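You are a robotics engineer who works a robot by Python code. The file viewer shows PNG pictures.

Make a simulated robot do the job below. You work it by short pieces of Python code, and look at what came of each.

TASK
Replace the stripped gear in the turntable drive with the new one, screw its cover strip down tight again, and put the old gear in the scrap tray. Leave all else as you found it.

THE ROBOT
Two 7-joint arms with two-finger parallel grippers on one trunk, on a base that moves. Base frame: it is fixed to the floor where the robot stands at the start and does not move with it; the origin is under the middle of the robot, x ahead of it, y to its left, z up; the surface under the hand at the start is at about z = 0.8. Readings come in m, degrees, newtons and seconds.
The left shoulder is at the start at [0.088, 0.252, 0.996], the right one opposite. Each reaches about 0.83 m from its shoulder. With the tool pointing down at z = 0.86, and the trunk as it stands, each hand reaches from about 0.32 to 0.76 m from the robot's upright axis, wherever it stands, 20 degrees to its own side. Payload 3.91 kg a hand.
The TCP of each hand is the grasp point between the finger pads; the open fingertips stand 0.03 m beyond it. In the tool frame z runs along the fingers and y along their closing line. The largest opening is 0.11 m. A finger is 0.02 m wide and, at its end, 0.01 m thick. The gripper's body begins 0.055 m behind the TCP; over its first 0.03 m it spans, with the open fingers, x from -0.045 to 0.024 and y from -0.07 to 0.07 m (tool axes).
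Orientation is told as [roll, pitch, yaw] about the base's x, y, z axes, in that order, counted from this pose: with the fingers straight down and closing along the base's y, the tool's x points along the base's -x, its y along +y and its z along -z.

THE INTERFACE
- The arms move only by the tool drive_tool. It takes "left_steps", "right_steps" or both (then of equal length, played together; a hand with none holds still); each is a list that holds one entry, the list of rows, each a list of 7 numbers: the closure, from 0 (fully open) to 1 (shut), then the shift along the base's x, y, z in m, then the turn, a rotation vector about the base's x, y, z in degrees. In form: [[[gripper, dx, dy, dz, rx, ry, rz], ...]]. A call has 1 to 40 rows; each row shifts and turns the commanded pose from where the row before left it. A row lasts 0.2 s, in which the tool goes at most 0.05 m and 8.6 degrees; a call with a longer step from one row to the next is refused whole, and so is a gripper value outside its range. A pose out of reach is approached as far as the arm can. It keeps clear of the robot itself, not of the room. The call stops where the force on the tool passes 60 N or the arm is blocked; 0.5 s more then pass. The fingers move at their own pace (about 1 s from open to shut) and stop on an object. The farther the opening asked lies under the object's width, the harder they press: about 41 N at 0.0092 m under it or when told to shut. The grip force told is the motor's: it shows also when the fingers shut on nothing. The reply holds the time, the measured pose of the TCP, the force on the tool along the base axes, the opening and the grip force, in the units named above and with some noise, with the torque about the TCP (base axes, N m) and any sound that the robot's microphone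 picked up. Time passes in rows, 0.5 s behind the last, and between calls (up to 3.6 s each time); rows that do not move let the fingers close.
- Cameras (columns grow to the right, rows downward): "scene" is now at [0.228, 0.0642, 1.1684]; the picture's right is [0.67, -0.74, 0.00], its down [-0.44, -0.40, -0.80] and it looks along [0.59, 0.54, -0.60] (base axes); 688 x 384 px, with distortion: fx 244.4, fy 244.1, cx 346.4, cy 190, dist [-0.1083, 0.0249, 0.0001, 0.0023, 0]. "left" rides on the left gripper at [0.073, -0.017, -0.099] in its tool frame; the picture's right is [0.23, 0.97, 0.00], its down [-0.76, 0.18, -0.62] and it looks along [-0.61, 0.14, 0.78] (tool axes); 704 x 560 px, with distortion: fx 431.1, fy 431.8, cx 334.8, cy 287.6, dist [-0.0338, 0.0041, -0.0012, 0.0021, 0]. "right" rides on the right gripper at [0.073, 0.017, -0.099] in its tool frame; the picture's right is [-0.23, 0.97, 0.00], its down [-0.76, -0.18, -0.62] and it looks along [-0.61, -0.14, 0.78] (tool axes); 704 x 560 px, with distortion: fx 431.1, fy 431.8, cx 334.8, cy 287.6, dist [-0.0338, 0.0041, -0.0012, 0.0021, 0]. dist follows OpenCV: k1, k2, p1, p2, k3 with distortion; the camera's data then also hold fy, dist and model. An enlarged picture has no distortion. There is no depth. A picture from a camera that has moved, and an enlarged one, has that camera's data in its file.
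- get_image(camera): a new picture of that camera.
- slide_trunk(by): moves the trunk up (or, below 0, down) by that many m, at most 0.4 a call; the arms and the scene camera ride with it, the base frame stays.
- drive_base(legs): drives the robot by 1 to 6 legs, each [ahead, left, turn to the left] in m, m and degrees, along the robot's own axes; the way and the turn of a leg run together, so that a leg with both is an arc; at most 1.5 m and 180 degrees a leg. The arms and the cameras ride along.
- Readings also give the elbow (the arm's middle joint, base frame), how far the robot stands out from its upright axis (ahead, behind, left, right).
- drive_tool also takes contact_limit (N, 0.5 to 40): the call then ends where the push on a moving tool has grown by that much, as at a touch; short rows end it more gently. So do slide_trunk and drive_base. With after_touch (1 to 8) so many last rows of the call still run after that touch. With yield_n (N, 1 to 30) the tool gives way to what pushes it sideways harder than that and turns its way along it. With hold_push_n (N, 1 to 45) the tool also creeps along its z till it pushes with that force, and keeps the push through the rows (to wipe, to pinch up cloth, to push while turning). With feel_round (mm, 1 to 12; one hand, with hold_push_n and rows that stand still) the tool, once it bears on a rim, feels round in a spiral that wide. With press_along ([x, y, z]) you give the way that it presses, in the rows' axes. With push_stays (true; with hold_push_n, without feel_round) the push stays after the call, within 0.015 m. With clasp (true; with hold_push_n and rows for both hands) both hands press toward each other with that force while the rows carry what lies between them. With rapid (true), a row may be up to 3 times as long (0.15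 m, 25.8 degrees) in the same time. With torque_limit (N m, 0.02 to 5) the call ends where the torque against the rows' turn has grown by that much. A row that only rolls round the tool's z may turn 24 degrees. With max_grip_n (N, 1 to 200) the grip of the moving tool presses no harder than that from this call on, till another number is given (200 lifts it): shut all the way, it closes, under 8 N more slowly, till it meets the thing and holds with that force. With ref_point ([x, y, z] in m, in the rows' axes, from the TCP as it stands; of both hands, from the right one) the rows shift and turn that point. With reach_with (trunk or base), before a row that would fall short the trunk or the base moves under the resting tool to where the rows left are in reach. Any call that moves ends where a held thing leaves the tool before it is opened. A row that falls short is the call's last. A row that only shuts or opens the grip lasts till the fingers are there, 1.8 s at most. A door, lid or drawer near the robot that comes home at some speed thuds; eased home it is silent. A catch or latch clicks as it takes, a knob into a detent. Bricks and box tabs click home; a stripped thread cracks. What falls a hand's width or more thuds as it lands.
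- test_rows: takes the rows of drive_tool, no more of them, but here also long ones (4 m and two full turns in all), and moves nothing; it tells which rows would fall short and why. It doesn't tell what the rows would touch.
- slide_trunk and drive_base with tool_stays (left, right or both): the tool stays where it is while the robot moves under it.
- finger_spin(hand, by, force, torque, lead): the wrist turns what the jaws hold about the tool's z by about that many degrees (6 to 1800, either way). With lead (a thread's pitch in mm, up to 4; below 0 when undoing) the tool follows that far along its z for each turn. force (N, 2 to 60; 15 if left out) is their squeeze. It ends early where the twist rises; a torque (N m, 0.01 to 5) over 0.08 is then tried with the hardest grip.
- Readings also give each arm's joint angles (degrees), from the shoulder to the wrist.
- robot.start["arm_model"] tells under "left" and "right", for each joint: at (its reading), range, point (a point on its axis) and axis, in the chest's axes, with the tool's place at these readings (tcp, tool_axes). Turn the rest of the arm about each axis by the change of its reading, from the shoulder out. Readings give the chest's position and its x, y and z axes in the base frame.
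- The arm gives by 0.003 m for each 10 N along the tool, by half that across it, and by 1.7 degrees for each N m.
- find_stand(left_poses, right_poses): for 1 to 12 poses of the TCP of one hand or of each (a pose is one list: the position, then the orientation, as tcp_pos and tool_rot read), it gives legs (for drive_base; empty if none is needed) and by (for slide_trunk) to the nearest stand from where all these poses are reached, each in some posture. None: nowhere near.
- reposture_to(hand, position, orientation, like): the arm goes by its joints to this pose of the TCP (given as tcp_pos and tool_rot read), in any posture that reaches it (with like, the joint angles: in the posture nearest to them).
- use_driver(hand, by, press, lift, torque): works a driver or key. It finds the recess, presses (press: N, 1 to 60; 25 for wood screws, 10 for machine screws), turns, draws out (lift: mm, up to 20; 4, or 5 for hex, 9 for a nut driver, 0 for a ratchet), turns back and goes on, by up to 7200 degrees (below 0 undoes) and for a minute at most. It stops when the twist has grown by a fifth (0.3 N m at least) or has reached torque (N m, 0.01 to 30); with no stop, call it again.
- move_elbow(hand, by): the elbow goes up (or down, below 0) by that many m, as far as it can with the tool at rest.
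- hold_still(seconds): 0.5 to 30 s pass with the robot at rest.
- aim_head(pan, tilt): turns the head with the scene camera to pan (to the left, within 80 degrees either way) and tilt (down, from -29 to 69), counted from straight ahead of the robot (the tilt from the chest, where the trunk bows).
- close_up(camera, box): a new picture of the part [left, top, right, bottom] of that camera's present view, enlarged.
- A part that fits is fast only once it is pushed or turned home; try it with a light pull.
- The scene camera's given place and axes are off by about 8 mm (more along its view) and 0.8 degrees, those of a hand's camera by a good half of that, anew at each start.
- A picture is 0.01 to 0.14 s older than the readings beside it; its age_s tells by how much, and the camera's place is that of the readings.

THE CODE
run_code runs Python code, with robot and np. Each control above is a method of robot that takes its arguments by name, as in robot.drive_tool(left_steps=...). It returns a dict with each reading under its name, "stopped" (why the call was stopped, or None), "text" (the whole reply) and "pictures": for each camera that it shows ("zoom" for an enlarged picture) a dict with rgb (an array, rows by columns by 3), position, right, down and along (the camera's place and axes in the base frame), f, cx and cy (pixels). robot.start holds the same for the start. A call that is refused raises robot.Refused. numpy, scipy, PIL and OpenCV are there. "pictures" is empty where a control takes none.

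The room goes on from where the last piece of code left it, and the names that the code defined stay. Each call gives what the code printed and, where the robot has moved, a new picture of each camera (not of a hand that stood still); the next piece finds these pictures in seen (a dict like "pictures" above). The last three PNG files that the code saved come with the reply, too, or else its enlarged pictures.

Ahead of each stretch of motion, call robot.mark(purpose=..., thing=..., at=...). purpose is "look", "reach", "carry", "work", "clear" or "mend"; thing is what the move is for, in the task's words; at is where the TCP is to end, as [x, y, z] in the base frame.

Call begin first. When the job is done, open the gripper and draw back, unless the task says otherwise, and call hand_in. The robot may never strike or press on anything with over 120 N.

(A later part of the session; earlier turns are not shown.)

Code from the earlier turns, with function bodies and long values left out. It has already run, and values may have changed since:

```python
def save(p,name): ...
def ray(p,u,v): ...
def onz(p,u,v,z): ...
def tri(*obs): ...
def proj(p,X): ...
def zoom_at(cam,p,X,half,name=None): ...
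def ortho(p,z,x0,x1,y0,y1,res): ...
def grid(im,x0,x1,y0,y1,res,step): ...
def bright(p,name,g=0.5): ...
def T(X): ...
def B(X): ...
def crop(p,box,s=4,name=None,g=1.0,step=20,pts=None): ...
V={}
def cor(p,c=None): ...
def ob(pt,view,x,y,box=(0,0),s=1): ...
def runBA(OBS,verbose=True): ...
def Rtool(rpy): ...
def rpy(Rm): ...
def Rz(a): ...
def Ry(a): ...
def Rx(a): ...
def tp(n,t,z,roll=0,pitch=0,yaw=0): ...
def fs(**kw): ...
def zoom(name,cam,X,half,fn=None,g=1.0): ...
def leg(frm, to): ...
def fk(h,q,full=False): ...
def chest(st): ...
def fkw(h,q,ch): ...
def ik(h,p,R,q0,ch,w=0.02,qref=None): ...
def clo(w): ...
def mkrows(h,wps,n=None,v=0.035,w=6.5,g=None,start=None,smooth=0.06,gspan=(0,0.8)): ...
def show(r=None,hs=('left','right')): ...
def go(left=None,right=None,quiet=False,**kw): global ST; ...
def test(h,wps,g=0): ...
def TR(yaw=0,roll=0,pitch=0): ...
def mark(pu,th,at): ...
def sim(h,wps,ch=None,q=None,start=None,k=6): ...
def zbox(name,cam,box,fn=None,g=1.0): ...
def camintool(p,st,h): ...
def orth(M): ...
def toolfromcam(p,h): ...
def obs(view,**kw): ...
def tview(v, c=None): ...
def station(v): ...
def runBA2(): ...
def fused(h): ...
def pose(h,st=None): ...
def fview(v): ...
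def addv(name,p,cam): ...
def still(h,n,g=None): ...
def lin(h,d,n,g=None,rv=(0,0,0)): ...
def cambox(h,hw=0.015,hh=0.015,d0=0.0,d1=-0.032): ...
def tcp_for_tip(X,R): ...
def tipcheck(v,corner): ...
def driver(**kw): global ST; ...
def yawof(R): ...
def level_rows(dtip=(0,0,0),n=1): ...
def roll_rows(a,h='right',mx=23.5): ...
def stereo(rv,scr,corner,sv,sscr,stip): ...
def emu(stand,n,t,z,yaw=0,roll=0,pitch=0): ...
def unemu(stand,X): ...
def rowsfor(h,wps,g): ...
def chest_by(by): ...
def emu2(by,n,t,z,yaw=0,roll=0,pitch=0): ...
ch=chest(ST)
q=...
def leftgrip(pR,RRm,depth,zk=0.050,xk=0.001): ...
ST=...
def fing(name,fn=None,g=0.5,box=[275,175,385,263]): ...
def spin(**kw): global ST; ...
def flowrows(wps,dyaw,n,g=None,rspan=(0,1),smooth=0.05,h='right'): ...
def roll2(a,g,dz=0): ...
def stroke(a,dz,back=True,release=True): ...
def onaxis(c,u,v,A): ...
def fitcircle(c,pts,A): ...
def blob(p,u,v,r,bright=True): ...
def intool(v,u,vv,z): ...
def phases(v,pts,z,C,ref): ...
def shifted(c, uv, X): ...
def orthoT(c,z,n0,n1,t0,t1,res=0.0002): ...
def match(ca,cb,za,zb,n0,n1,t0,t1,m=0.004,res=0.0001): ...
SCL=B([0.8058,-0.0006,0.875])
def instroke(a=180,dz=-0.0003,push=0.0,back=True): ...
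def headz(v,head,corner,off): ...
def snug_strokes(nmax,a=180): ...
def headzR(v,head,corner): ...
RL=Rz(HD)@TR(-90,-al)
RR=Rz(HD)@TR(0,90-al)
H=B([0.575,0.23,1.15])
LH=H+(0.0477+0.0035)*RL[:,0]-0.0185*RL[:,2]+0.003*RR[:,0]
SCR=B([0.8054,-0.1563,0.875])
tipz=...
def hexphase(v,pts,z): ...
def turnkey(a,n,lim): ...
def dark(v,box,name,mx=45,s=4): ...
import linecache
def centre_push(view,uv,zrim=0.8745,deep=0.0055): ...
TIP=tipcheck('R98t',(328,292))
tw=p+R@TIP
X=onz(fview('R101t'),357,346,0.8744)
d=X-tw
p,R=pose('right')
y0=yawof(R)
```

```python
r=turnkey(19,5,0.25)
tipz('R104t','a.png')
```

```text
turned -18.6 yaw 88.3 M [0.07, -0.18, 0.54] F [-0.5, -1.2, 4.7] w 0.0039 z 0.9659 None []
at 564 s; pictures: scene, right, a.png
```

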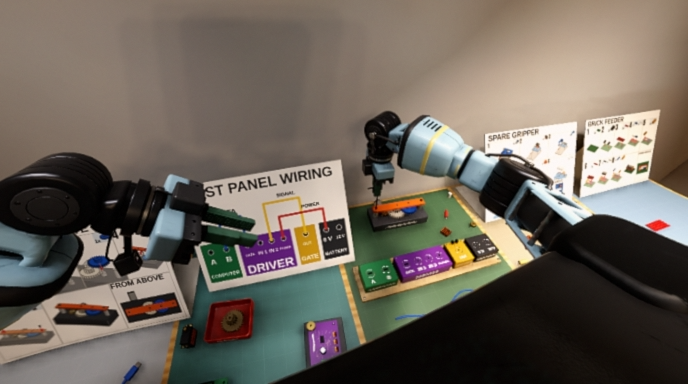

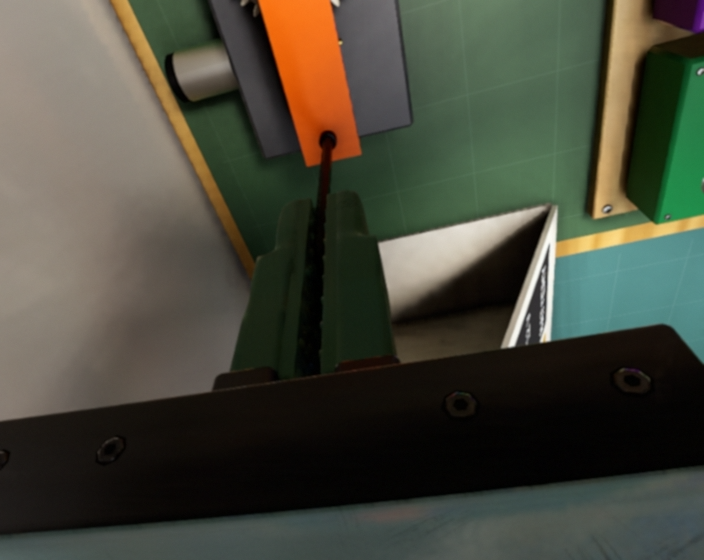

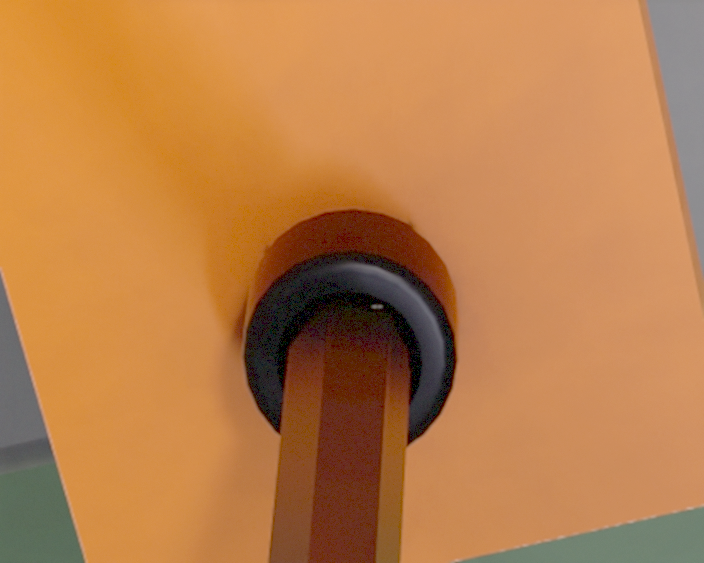

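```python
r=turnkey(14,4,0.2)
tipz('R105t','a.png'); print(r['text'][-300:])
```

```text
turned -13.9 yaw 74.4 M [-0.05, -0.35, 0.64] F [-2.3, -2.3, 5.8] w 0.0063 z 0.9658 None []
310.0]
trunk travel left (down, up): [-0.504, 0.01]
robot x, y, heading: [0.1362, 0.2606, 23.5]
stands out: [0.628, 0.28, 0.523, 0.497]
chest position: [0.1296, 0.2599, 1.2551]
chest axes: [[0.9045, 0.3925, -0.1671], [-0.3981, 0.9174, -0.0001], [0.1533, 0.0666, 0.9859]]
head pan, tilt: [-22.1, 42.1]
at 566 s; pictures: scene, right, a.png
```

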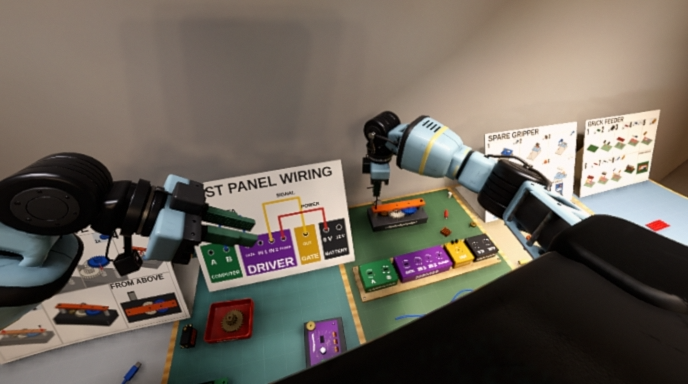

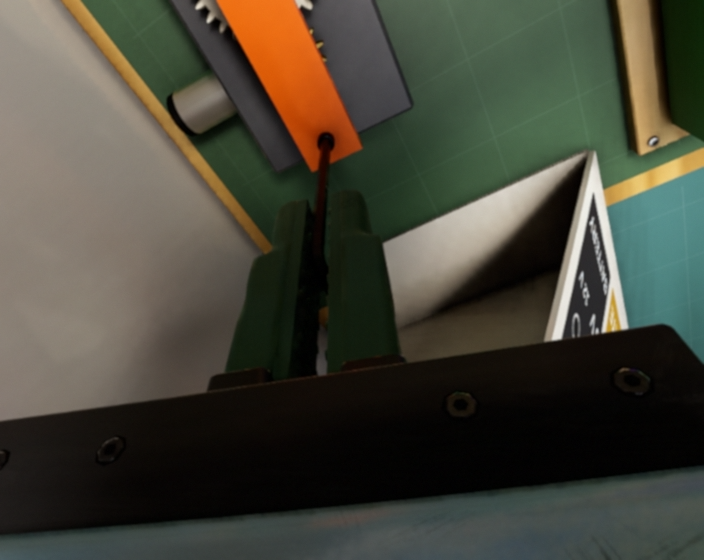

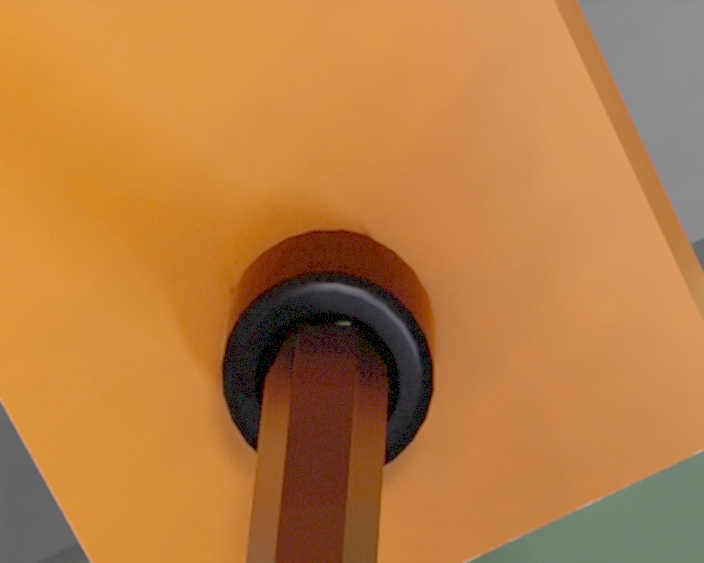

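```python
p,R=pose('right')
mark('clear','left screw of the cover strip',p+[0,0,0.02])
r=go(right=lin('right',[0,0,0],4,rv=(0,0,18))+lin('right',[0,0,0.002],1,rv=(0,0,1))+lin('right',[0,0,0.020],4),ref_point=[float(x) for x in R@TIP])
tipz('R106t','a.png'); print(yawof(pose('right')[1]))
zoom('S106','scene',(SCL+SCR)/2-[0,0,0.01],36,'b.png',0.6)
zoom('L106','left',(SCL+SCR)/2-[0,0,0.01],70,'c.png',0.6)
```

```text
t 568.2 stopped None
right T [0.805  0.0013 0.9845] rot [-0.1, 0.0, 106.9] F [1.2 0.1 0.2] M [-0.01  0.   -0.01] w 0.0034 gf 41.2 
   q [78.3, 35.8, -64.8, 69.1, -110.6, 94.8, 125.1] elbow [ 0.5446 -0.1601  1.1577]
  > right joints allow a turn about the tool's z of: [50.0, -300.0]
91.96873397425485
at 568 s; pictures: scene, right, a.png, b.png, c.png
```

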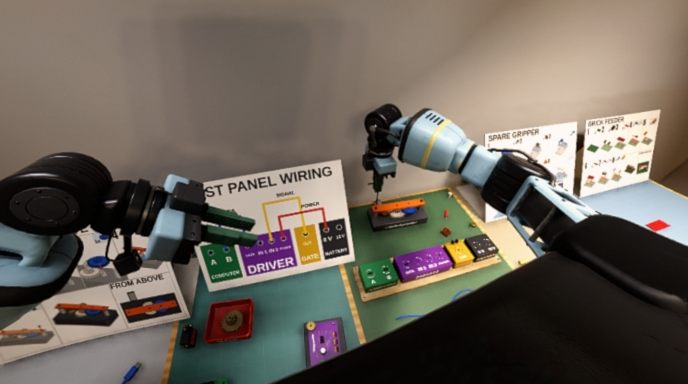

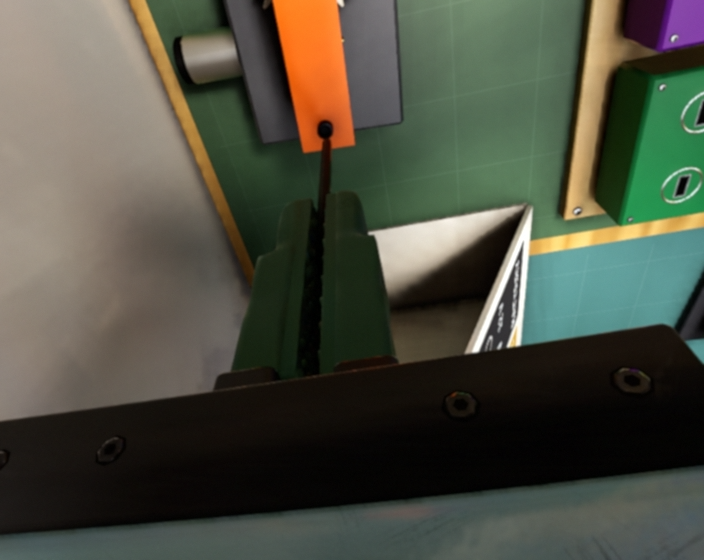

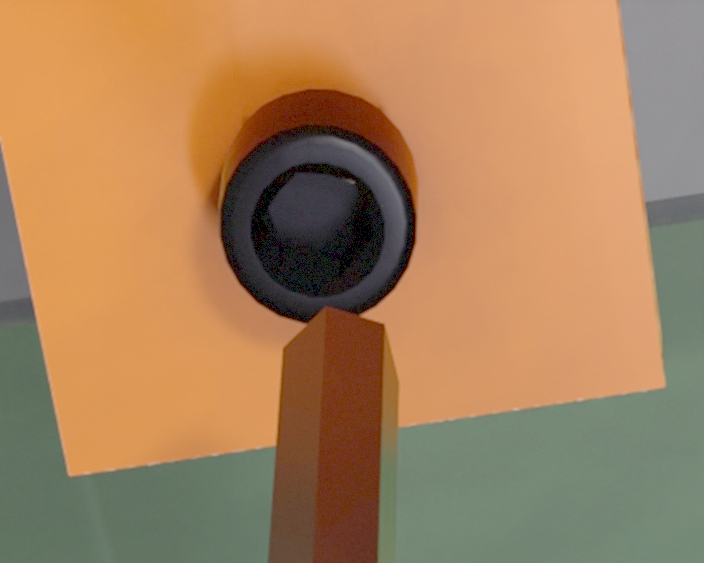

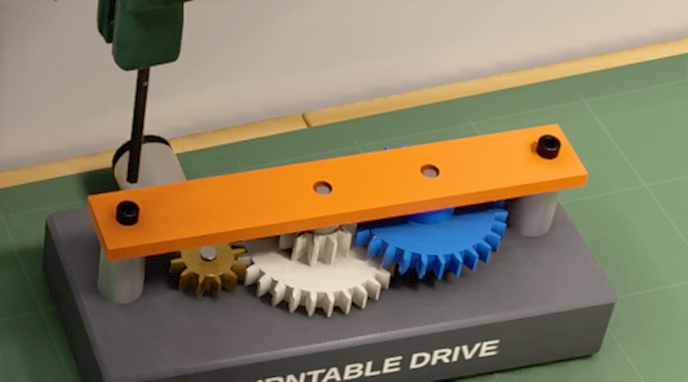

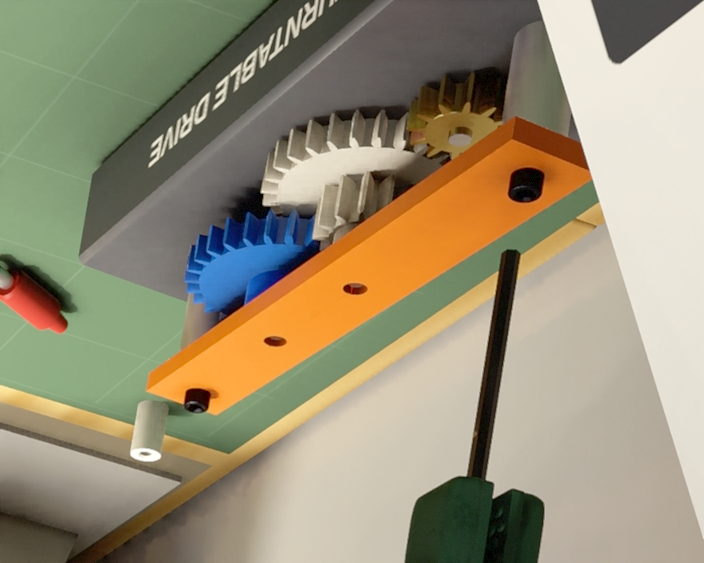

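```python
print(hexphase('R106t',[(269,208),(297,171),(352,178)],0.875))
TIP=tipcheck('R106t',(326,307)); print(TIP)
ks=[k for k in linecache.cache if not k.startswith('/')]
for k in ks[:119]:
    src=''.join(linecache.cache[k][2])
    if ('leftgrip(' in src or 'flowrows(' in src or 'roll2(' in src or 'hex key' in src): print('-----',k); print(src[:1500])
```

```text
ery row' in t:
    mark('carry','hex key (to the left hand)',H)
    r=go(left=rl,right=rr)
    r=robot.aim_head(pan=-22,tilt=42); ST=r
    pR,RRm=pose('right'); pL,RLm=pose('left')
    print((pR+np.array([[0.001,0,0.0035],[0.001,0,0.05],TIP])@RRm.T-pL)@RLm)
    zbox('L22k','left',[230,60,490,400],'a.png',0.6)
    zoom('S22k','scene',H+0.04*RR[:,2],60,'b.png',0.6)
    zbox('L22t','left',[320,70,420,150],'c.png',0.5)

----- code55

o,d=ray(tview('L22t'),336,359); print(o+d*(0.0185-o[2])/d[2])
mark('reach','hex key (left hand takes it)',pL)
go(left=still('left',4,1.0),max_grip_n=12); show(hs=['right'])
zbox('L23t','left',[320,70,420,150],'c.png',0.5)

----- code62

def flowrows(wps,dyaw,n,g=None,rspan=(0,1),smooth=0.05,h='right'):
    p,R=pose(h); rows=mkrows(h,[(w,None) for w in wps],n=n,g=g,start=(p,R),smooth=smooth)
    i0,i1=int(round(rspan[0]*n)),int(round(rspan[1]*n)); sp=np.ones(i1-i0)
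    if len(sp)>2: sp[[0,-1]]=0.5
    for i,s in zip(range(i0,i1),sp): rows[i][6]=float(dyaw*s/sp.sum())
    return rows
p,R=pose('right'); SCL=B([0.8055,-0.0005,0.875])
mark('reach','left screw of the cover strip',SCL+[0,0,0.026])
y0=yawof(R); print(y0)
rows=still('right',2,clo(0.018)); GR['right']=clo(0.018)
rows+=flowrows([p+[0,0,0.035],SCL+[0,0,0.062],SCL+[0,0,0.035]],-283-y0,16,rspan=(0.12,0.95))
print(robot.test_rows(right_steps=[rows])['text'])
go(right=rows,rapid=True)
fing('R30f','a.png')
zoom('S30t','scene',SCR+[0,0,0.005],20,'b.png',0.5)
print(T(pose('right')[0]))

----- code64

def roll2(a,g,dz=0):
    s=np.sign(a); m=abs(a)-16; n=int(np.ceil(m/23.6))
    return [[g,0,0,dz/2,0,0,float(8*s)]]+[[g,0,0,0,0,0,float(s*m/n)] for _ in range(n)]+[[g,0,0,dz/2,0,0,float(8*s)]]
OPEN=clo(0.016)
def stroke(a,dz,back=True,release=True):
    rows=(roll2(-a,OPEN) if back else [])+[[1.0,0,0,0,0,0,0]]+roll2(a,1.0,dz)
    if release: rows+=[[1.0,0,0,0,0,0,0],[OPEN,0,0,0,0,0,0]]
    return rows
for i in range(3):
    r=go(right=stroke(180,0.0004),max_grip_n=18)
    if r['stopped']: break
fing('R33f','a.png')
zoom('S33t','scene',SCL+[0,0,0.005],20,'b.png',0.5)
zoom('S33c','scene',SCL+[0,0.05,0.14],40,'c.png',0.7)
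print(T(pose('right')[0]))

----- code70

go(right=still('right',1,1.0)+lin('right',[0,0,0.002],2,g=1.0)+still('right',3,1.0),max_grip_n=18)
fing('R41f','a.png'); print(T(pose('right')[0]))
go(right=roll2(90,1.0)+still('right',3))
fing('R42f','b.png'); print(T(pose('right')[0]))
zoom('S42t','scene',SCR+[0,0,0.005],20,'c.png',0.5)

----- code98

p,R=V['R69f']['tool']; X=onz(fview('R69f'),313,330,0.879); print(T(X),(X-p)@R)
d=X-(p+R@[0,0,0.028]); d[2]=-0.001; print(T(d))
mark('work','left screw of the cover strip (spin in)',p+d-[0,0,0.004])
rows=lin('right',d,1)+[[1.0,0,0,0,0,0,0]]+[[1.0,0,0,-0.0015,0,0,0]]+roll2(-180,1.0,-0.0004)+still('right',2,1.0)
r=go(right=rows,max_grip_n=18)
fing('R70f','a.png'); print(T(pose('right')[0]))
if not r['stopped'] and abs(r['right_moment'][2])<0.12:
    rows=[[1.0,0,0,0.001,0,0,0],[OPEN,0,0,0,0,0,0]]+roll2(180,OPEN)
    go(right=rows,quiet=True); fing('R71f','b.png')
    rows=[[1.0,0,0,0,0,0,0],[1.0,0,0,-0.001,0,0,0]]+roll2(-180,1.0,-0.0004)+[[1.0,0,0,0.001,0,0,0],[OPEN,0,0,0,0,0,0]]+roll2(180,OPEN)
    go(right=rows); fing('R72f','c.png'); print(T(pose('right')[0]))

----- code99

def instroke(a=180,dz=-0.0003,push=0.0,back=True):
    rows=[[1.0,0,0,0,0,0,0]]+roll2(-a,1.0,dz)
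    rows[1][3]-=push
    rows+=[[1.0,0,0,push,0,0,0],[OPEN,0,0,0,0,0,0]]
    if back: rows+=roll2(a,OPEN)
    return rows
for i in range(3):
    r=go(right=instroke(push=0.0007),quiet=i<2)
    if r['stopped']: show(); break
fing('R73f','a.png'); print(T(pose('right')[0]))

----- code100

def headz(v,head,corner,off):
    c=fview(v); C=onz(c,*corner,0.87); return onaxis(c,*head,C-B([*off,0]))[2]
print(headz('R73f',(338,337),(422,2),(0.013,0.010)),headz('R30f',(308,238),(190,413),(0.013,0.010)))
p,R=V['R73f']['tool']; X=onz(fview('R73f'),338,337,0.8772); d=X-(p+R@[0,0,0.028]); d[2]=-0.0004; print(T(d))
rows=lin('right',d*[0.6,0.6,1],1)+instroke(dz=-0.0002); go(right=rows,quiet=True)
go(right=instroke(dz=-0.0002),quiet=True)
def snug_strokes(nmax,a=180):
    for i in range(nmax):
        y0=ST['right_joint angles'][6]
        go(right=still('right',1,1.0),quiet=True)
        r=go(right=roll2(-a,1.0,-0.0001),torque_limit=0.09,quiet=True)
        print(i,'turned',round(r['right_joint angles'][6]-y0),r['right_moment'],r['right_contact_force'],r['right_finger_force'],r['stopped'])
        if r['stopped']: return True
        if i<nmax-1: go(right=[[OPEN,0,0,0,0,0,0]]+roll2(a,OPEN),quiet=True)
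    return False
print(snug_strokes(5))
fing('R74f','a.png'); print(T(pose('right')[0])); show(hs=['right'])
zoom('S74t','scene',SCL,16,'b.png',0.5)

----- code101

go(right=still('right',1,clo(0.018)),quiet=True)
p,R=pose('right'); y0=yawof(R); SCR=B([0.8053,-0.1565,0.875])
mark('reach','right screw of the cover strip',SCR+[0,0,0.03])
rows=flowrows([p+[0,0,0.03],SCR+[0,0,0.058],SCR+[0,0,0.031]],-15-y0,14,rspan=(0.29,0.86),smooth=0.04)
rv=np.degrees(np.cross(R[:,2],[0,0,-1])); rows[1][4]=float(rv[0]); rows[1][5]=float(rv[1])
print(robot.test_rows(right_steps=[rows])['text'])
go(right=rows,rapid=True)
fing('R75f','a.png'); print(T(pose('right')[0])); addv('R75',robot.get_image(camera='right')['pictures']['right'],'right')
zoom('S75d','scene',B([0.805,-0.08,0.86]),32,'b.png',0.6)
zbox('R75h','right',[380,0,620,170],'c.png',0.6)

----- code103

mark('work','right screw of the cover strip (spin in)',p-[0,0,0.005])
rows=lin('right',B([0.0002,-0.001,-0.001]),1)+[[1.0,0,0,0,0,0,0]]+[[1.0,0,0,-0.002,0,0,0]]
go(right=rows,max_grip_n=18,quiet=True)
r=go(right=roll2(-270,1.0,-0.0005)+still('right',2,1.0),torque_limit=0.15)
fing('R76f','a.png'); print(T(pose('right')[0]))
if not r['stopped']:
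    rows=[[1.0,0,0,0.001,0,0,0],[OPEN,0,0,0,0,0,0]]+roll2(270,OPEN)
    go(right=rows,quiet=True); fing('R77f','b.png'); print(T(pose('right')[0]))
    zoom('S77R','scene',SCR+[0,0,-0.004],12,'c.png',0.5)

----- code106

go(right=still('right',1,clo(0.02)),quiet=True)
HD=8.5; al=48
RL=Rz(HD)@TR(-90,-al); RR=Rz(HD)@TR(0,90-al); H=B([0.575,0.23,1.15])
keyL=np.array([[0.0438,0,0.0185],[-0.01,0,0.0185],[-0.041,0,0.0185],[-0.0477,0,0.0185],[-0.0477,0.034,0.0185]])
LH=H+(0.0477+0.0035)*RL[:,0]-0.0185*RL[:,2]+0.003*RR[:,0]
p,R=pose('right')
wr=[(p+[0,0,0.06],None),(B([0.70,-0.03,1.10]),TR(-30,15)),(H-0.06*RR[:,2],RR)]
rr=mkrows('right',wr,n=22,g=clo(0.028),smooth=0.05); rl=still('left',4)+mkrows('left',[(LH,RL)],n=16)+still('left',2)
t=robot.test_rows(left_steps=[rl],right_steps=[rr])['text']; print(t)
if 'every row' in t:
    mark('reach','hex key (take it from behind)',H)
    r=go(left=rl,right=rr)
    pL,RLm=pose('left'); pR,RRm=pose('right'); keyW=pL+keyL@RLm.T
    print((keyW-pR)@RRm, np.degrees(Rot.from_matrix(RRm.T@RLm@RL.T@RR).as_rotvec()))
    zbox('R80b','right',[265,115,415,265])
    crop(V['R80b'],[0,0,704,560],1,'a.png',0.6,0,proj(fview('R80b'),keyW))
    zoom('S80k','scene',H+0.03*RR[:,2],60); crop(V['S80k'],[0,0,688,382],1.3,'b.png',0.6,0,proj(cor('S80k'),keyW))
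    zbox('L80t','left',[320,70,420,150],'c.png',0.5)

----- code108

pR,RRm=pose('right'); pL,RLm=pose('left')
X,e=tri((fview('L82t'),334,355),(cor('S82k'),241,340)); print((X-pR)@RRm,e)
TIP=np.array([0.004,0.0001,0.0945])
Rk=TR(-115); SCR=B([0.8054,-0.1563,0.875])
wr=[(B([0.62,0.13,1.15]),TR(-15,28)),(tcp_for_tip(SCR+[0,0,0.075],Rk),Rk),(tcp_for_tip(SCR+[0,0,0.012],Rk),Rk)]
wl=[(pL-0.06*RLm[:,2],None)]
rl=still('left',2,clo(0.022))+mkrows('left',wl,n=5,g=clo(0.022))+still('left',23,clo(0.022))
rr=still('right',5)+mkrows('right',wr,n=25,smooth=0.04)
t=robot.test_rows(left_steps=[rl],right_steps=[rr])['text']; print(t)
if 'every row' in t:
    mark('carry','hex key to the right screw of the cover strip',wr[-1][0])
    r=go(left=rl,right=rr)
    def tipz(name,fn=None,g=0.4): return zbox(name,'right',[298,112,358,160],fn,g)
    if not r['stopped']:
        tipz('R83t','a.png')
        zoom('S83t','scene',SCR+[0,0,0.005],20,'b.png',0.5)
at 568 s; pictures: none, as the robot has not moved
```

```python
print(hexphase('R106t',[(269,208),(297,171),(352,178)],0.875),TIP)
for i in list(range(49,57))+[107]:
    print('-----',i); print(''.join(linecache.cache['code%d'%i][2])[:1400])
print(T(H),T(LH),rpy(RL),rpy(RR))
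```

```text
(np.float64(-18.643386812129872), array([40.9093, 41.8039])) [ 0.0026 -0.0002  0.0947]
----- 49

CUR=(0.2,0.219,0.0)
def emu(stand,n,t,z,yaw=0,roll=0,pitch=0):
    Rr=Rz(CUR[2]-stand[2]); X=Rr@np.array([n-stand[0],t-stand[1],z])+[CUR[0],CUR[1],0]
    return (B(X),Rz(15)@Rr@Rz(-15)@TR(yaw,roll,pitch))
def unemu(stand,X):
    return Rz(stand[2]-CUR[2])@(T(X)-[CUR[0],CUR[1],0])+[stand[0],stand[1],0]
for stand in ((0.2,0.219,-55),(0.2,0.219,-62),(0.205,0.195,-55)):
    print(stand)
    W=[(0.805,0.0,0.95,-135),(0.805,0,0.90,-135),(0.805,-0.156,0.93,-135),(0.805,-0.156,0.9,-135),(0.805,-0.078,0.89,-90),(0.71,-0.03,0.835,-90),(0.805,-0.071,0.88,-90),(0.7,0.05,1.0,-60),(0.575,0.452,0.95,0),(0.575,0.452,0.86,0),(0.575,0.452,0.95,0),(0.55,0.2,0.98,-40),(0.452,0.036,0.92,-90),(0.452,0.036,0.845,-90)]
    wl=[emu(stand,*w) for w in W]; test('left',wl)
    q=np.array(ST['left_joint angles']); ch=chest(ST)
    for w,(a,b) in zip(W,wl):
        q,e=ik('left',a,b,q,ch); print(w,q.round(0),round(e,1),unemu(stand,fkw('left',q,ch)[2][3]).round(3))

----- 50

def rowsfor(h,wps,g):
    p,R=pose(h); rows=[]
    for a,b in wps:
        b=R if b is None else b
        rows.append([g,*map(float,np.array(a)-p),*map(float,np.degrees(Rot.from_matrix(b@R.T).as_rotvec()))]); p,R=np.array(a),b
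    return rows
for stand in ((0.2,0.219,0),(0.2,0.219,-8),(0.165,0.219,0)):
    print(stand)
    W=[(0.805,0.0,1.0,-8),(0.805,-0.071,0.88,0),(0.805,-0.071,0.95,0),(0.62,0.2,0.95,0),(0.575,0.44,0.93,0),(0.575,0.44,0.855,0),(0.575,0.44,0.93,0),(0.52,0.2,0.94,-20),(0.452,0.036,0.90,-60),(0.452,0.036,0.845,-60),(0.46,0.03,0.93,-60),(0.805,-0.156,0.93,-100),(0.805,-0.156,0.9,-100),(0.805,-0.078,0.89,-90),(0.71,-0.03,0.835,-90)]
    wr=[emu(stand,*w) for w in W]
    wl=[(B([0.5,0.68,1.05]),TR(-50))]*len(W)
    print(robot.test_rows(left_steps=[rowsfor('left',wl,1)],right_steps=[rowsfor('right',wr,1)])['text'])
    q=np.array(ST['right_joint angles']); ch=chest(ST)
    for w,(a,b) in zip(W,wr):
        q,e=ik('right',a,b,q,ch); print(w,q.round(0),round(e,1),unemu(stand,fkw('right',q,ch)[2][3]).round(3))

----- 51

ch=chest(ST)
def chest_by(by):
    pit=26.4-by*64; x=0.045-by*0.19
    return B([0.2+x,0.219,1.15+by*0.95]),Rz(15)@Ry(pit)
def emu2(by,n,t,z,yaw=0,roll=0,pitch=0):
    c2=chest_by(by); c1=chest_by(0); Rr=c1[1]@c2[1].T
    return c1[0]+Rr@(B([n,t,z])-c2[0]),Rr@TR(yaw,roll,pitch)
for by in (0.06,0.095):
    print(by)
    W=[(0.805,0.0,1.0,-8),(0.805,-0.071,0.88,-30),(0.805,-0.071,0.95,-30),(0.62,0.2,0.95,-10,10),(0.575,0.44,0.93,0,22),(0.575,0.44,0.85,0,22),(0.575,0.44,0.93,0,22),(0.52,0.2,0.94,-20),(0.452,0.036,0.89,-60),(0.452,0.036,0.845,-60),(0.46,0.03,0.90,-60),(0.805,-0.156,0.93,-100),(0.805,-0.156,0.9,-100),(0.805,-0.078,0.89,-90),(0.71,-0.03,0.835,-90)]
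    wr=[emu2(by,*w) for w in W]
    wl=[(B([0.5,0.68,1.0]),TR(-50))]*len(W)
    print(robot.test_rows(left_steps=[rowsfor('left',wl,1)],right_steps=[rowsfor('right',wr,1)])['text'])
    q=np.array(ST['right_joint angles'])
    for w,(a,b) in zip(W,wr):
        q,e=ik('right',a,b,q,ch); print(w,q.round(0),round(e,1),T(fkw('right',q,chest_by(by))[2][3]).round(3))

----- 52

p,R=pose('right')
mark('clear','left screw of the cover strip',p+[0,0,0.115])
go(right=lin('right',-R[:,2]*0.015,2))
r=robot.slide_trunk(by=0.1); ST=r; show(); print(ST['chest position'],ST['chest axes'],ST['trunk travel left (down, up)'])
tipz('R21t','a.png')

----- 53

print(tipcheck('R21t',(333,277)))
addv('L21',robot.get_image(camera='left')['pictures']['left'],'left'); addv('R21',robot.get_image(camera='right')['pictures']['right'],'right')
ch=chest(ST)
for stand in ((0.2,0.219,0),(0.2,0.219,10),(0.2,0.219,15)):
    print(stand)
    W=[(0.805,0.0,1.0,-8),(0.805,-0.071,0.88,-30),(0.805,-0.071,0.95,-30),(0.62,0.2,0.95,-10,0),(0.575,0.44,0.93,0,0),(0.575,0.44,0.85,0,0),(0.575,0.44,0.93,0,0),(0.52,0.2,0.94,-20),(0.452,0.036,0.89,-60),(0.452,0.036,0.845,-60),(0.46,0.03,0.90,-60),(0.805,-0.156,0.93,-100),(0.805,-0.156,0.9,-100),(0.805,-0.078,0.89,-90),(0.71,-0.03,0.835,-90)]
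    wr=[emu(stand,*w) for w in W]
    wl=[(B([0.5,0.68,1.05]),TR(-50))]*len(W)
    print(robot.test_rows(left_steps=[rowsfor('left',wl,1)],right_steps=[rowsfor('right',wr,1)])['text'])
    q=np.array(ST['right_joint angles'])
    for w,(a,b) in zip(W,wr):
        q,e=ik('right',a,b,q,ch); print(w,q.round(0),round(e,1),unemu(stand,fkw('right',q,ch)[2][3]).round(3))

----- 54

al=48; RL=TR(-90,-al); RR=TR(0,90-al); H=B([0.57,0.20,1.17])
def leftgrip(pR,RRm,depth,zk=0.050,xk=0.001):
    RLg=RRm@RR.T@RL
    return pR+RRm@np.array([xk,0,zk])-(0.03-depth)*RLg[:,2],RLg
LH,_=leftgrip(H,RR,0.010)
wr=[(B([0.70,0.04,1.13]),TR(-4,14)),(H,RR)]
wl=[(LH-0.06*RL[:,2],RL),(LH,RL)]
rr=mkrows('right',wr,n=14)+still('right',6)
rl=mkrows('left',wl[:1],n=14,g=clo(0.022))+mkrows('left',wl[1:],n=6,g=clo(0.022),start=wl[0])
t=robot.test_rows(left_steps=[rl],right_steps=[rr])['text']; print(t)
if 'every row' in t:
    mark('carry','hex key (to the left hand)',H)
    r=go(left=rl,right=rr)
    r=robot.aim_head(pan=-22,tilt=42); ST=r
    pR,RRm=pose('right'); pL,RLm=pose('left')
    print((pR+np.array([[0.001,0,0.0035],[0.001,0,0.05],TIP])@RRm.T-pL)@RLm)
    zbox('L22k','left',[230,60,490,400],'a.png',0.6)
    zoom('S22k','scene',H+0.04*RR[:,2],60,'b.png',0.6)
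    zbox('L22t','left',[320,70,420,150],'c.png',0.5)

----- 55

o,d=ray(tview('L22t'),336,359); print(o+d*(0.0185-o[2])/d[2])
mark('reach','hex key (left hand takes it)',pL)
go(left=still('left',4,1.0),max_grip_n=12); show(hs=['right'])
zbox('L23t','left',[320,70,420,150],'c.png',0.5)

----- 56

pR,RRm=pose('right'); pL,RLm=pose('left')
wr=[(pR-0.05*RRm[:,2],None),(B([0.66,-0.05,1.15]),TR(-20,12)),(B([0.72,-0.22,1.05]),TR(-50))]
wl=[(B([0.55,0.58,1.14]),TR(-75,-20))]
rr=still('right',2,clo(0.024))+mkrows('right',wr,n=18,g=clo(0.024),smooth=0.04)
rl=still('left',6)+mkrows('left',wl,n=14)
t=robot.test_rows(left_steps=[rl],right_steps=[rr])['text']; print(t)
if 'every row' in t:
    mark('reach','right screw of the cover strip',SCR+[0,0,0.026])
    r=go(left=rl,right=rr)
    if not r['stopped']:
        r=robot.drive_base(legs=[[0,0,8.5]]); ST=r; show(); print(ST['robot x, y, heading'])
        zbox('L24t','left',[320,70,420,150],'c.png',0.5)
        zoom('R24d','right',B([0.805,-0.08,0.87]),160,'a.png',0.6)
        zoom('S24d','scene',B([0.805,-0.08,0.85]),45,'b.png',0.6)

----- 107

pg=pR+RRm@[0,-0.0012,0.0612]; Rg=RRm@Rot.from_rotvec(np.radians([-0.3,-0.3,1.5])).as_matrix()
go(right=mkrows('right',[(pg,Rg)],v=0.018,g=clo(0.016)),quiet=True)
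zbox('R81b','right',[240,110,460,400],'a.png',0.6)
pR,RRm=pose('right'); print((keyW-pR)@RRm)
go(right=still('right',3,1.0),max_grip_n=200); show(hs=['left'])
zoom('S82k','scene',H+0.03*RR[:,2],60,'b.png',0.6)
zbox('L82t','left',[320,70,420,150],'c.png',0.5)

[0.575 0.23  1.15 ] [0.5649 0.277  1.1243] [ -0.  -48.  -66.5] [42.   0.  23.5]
at 568 s; pictures: none, as the robot has not moved
```

```python
p,R=pose('right')
wr=[(p+B([-0.01,0,0.05]),TR(-238)),(B([0.72,-0.01,1.10]),TR(-150)),(B([0.635,0.08,1.15]),TR(-55,14)),(H,RR)]
XK=0.0036
LH2,RL2=leftgrip(H,RR,0.0065,zk=0.050,xk=XK); print(T(LH2))
rr=mkrows('right',wr,n=24,w=13,smooth=0.04)+still('right',5)
rl=still('left',22)+mkrows('left',[(LH2,RL2)],n=7)
print(np.abs(np.array(rr))[:,1:].max(0))
print(robot.test_rows(left_steps=[rl],right_steps=[rr])['text'])
KP=B([0.417,0.7937,0.831])
test('left',[(LH2,RL2),(B([0.50,0.55,1.08]),TR(-45,-20)),(KP+[0,0,0.08],TR(0.3)),(KP,TR(0.3))],g=1)
print(robot.find_stand(left_poses=[[*map(float,KP),*map(float,rpy(TR(0.3)))]])['text'][-300:])
print([k for k in V][:40])
```

```text
[0.5639 0.2798 1.1286]
[ 0.018   0.0241  0.0187  6.21    3.0343 12.703 ]
every row is in reach
left every row is in reach
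legs: []
by: 0.0
['S0', 'S1', 'S2', 'L0', 'R0', 'Z1d', 'Z2g', 'Zleg', 'Zleg2', 'S3', 'L1', 'R1', 'L1d', 'S3d', 'S4', 'L2', 'R2', 'R2d', 'R2s', 'S4d', 'L3', 'L3k', 'L3f', 'R2f1', 'R2f2', 'L4k', 'L5k', 'L6k', 'L6', 'L7k', 'L8k', 'L8f', 'L9k', 'L9f', 'L9t', 'R10k', 'S10k', 'L10t', 'S10', 'L10']
at 568 s; pictures: scene
```

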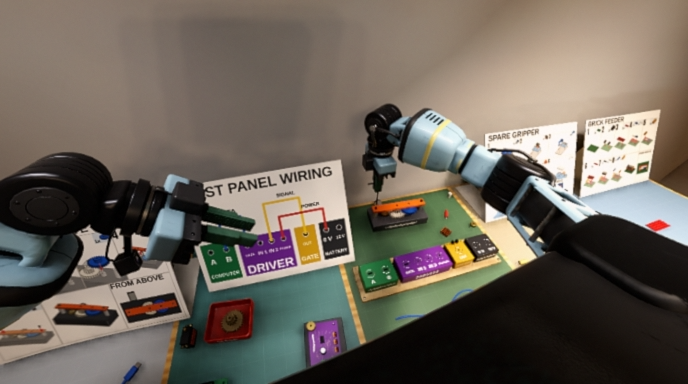

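```python
mark('carry','hex key (to the left hand, to put it back)',H)
r=go(left=rl,right=rr,rapid=True)
pR,RRm=pose('right'); pL,RLm=pose('left')
print((pR+np.array([[0.0043,0,0.0035],[XK,0,0.05],TIP])@RRm.T-pL)@RLm)
zbox('L107k','left',[230,60,490,400],'a.png',0.6)
zoom('S107k','scene',H+0.04*RR[:,2],60,'b.png',0.6)
zbox('L107t','left',[320,70,420,150],'c.png',0.5)
```

```text
t 574.2 stopped None
left T [0.5658 0.2783 1.1277] rot [-0.7, -48.0, -66.2] F [-0.1 -0.2  1. ] M [-0.    0.02 -0.02] w 0.0216 gf 0.1 
   q [71.9, 33.4, -56.7, 120.1, 87.7, -68.6, -12.5] elbow [0.4131 0.669  1.1295]
right T [0.5747 0.2299 1.1508] rot [42.1, 0.0, 23.6] F [-0.4  0.5 -0.2] M [-0.01 -0.01  0.01] w 0.0033 gf 41.0 
   q [76.9, 36.8, -55.0, 120.1, -86.8, 75.5, -102.9] elbow [ 0.5351 -0.1691  1.1579]
  > left joints allow a turn about the tool's z of: [160.0, -180.0]
  > right joints allow a turn about the tool's z of: [270.0, -70.0]
[[-0.0472 -0.0022  0.0216]
 [-0.0007 -0.0014  0.0215]
 [ 0.044  -0.0003  0.0215]]
at 574 s; pictures: scene, right, left, a.png, b.png, c.png
```

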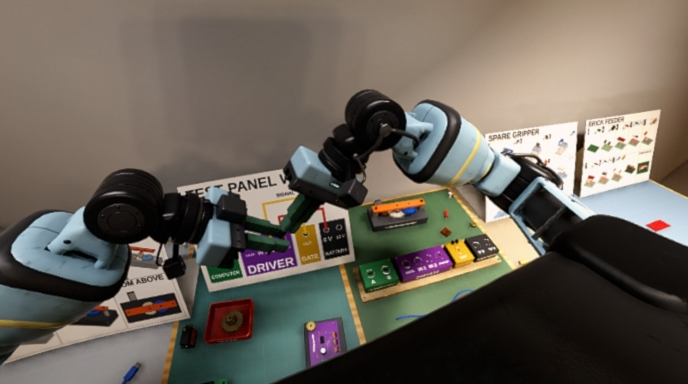

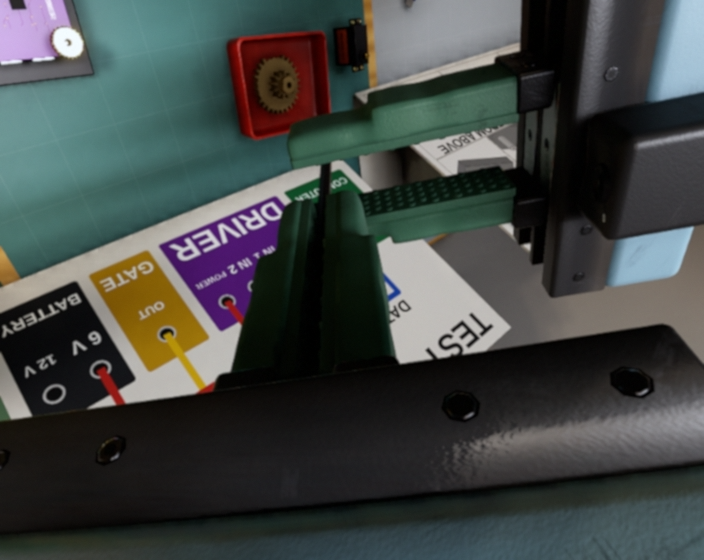

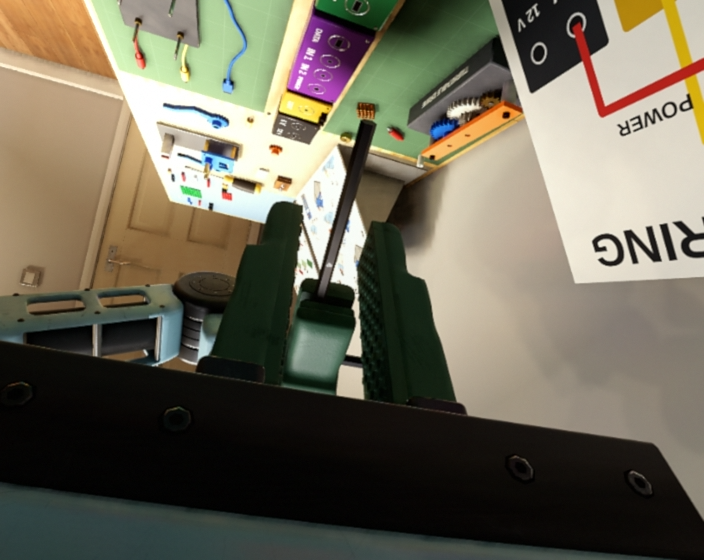

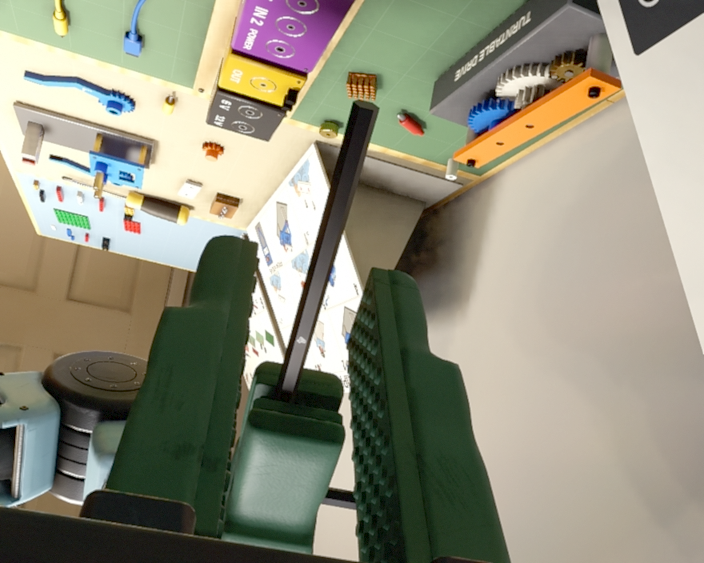

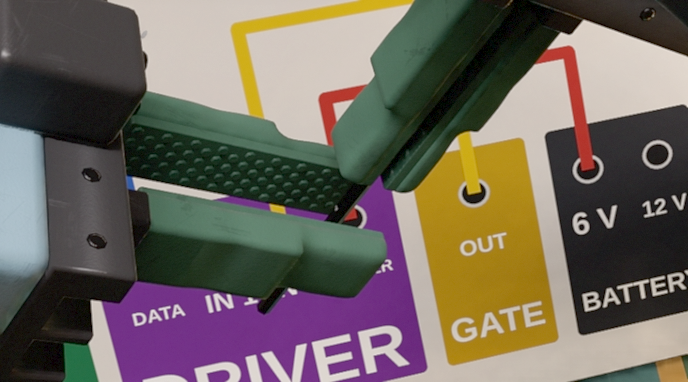

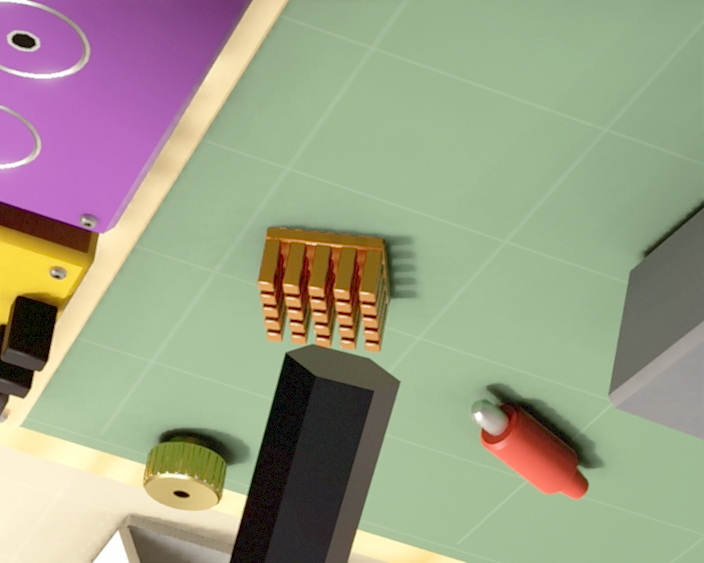

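```python
o,d=ray(tview('L107t'),342,368); print(o+d*(0.0215-o[2])/d[2])
X,e=tri((fview('L107t'),342,368),(cor('S107k'),263,310)); print((X-pL)@RLm,e)
mark('reach','hex key (left hand takes it)',pL)
go(left=still('left',4,1.0),max_grip_n=12); show(hs=['right'])
zbox('L108t','left',[320,70,420,150],'c.png',0.5)
zoom('S108k','scene',H+0.04*RR[:,2],60,'b.png',0.6)
```

```text
[0.0427 0.0007 0.0215]
[0.0434 0.     0.0204] [0.0007, 0.0007]
t 576.4 stopped None
left T [0.5662 0.2786 1.1279] rot [-0.4, -47.9, -66.1] F [1.  0.3 0.3] M [-0.   -0.04 -0.01] w 0.0038 gf 14.1 
   q [71.9, 33.4, -56.7, 120.0, 87.7, -68.6, -12.6] elbow [0.4131 0.669  1.1295]
  > left_mean force: [0.3, 0.34, 0.03]
  > right_mean force: [-0.5, -0.06, -0.28]
  > left joints allow a turn about the tool's z of: [160.0, -180.0]
t 576.4 stopped None
right T [0.5745 0.2299 1.1509] rot [42.1, 0.0, 23.7] F [-0.2  0.6  0.2] M [-0.    0.07  0.04] w 0.0033 gf 41.0 
   q [76.9, 36.8, -55.0, 120.1, -86.7, 75.5, -103.0] elbow [ 0.5388 -0.1661  1.1568]
  > left_mean force: [0.3, 0.34, 0.03]
  > right_mean force: [-0.5, -0.06, -0.28]
  > left joints allow a turn about the tool's z of: [160.0, -180.0]
at 576 s; pictures: scene, left, c.png, b.png
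```

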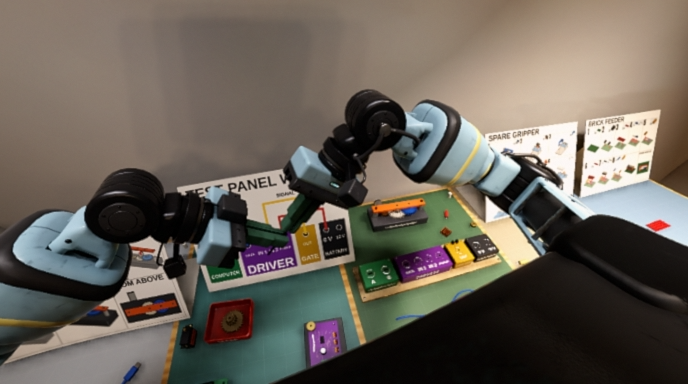

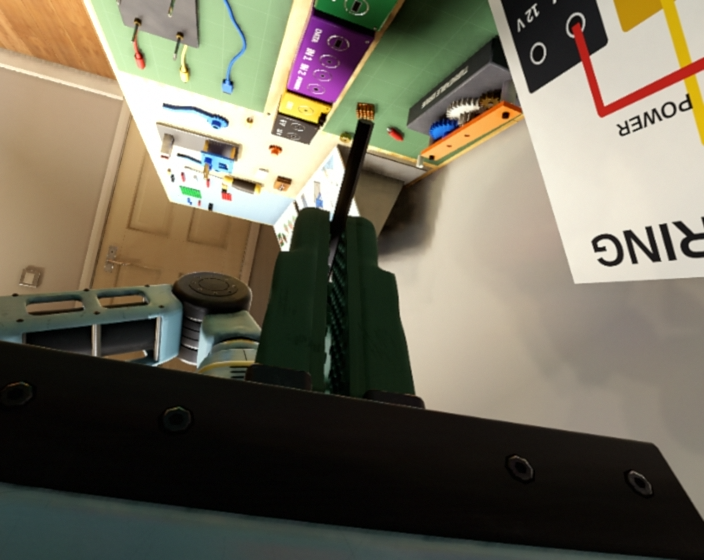

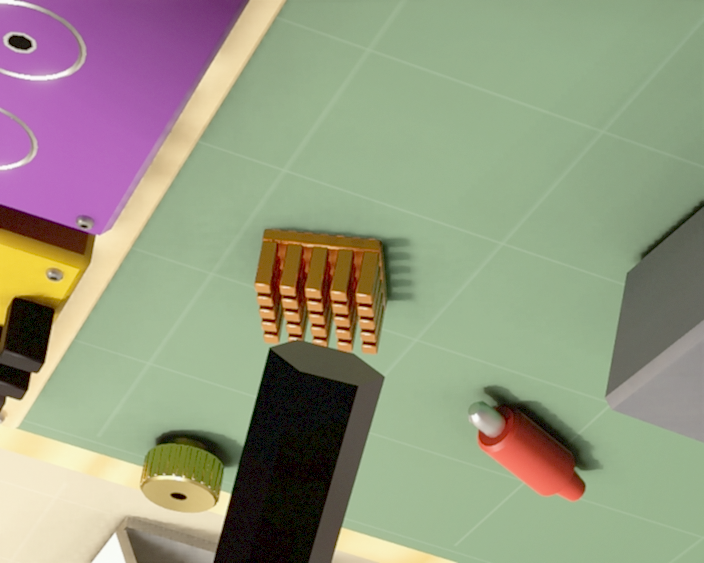

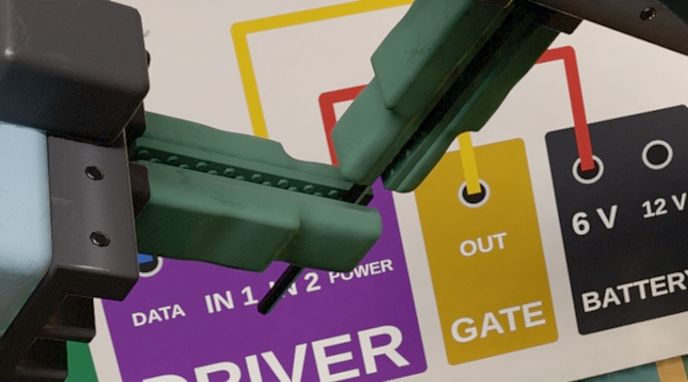

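```python
KW=np.array([B([0.372,0.7935,0.802]),B([0.463,0.794,0.802]),B([0.463,0.828,0.802])])
crop(V['L3'],[0,0,704,560],1.2,'a.png',0.8,0,proj(fview('L3'),KW))
crop(V['S0'],[0,0,688,384],1.5,'b.png',0.8,0,proj(cor('S0'),KW))
print(T(V['L3']['tool'][0]),yawof(V['L3']['tool'][1]))
q=np.array(ST['left_joint angles']); ch=chest(ST)
for a,b in [(B([0.50,0.55,1.08]),TR(-45,-20)),(KP+[0,0,0.08],TR(0.3)),(KP,TR(0.3))]:
    q,e=ik('left',a,b,q,ch); print(q.round(0),round(e,1),T(fkw('left',q,ch)[2][3]).round(3))
```

```text
Traceback (most recent call last):
  File "code140", line 2, in <module>
    crop(V['L3'],[0,0,704,560],1.2,'a.png',0.8,0,proj(fview('L3'),KW))
                                                      ~~~~~^^^^^^
  File "code27", line 12, in fview
    p=dict(V[v]); h=p['cam']; tp_,R=p['tool']
                                    ~^^^^^^^^
KeyError: 'tool'
at 576 s; pictures: none, as the robot has not moved
```

```python
crop(V['L3'],[0,0,704,560],1.2,'a.png',0.8,0,proj(cor('L3'),KW))
crop(V['S0'],[0,0,688,384],1.5,'b.png',0.8,0,proj(cor('S0'),KW))
q=np.array(ST['left_joint angles']); ch=chest(ST)
for a,b in [(B([0.50,0.55,1.08]),TR(-45,-20)),(KP+[0,0,0.08],TR(0.3)),(KP,TR(0.3))]:
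    q,e=ik('left',a,b,q,ch); print(q.round(0),round(e,1),T(fkw('left',q,ch)[2][3]).round(3))
```

```text
[ 71.  71. -55. 123. 101. -88.  -3.] 0.0 [0.252 0.79  1.202]
[ 55.  92. -73. 106.  83. -63.   8.] 0.0 [0.144 0.801 1.245]
[ 49.  84. -77.  98.  79. -54.   9.] 0.0 [0.171 0.8   1.207]
at 576 s; pictures: a.png, b.png
```

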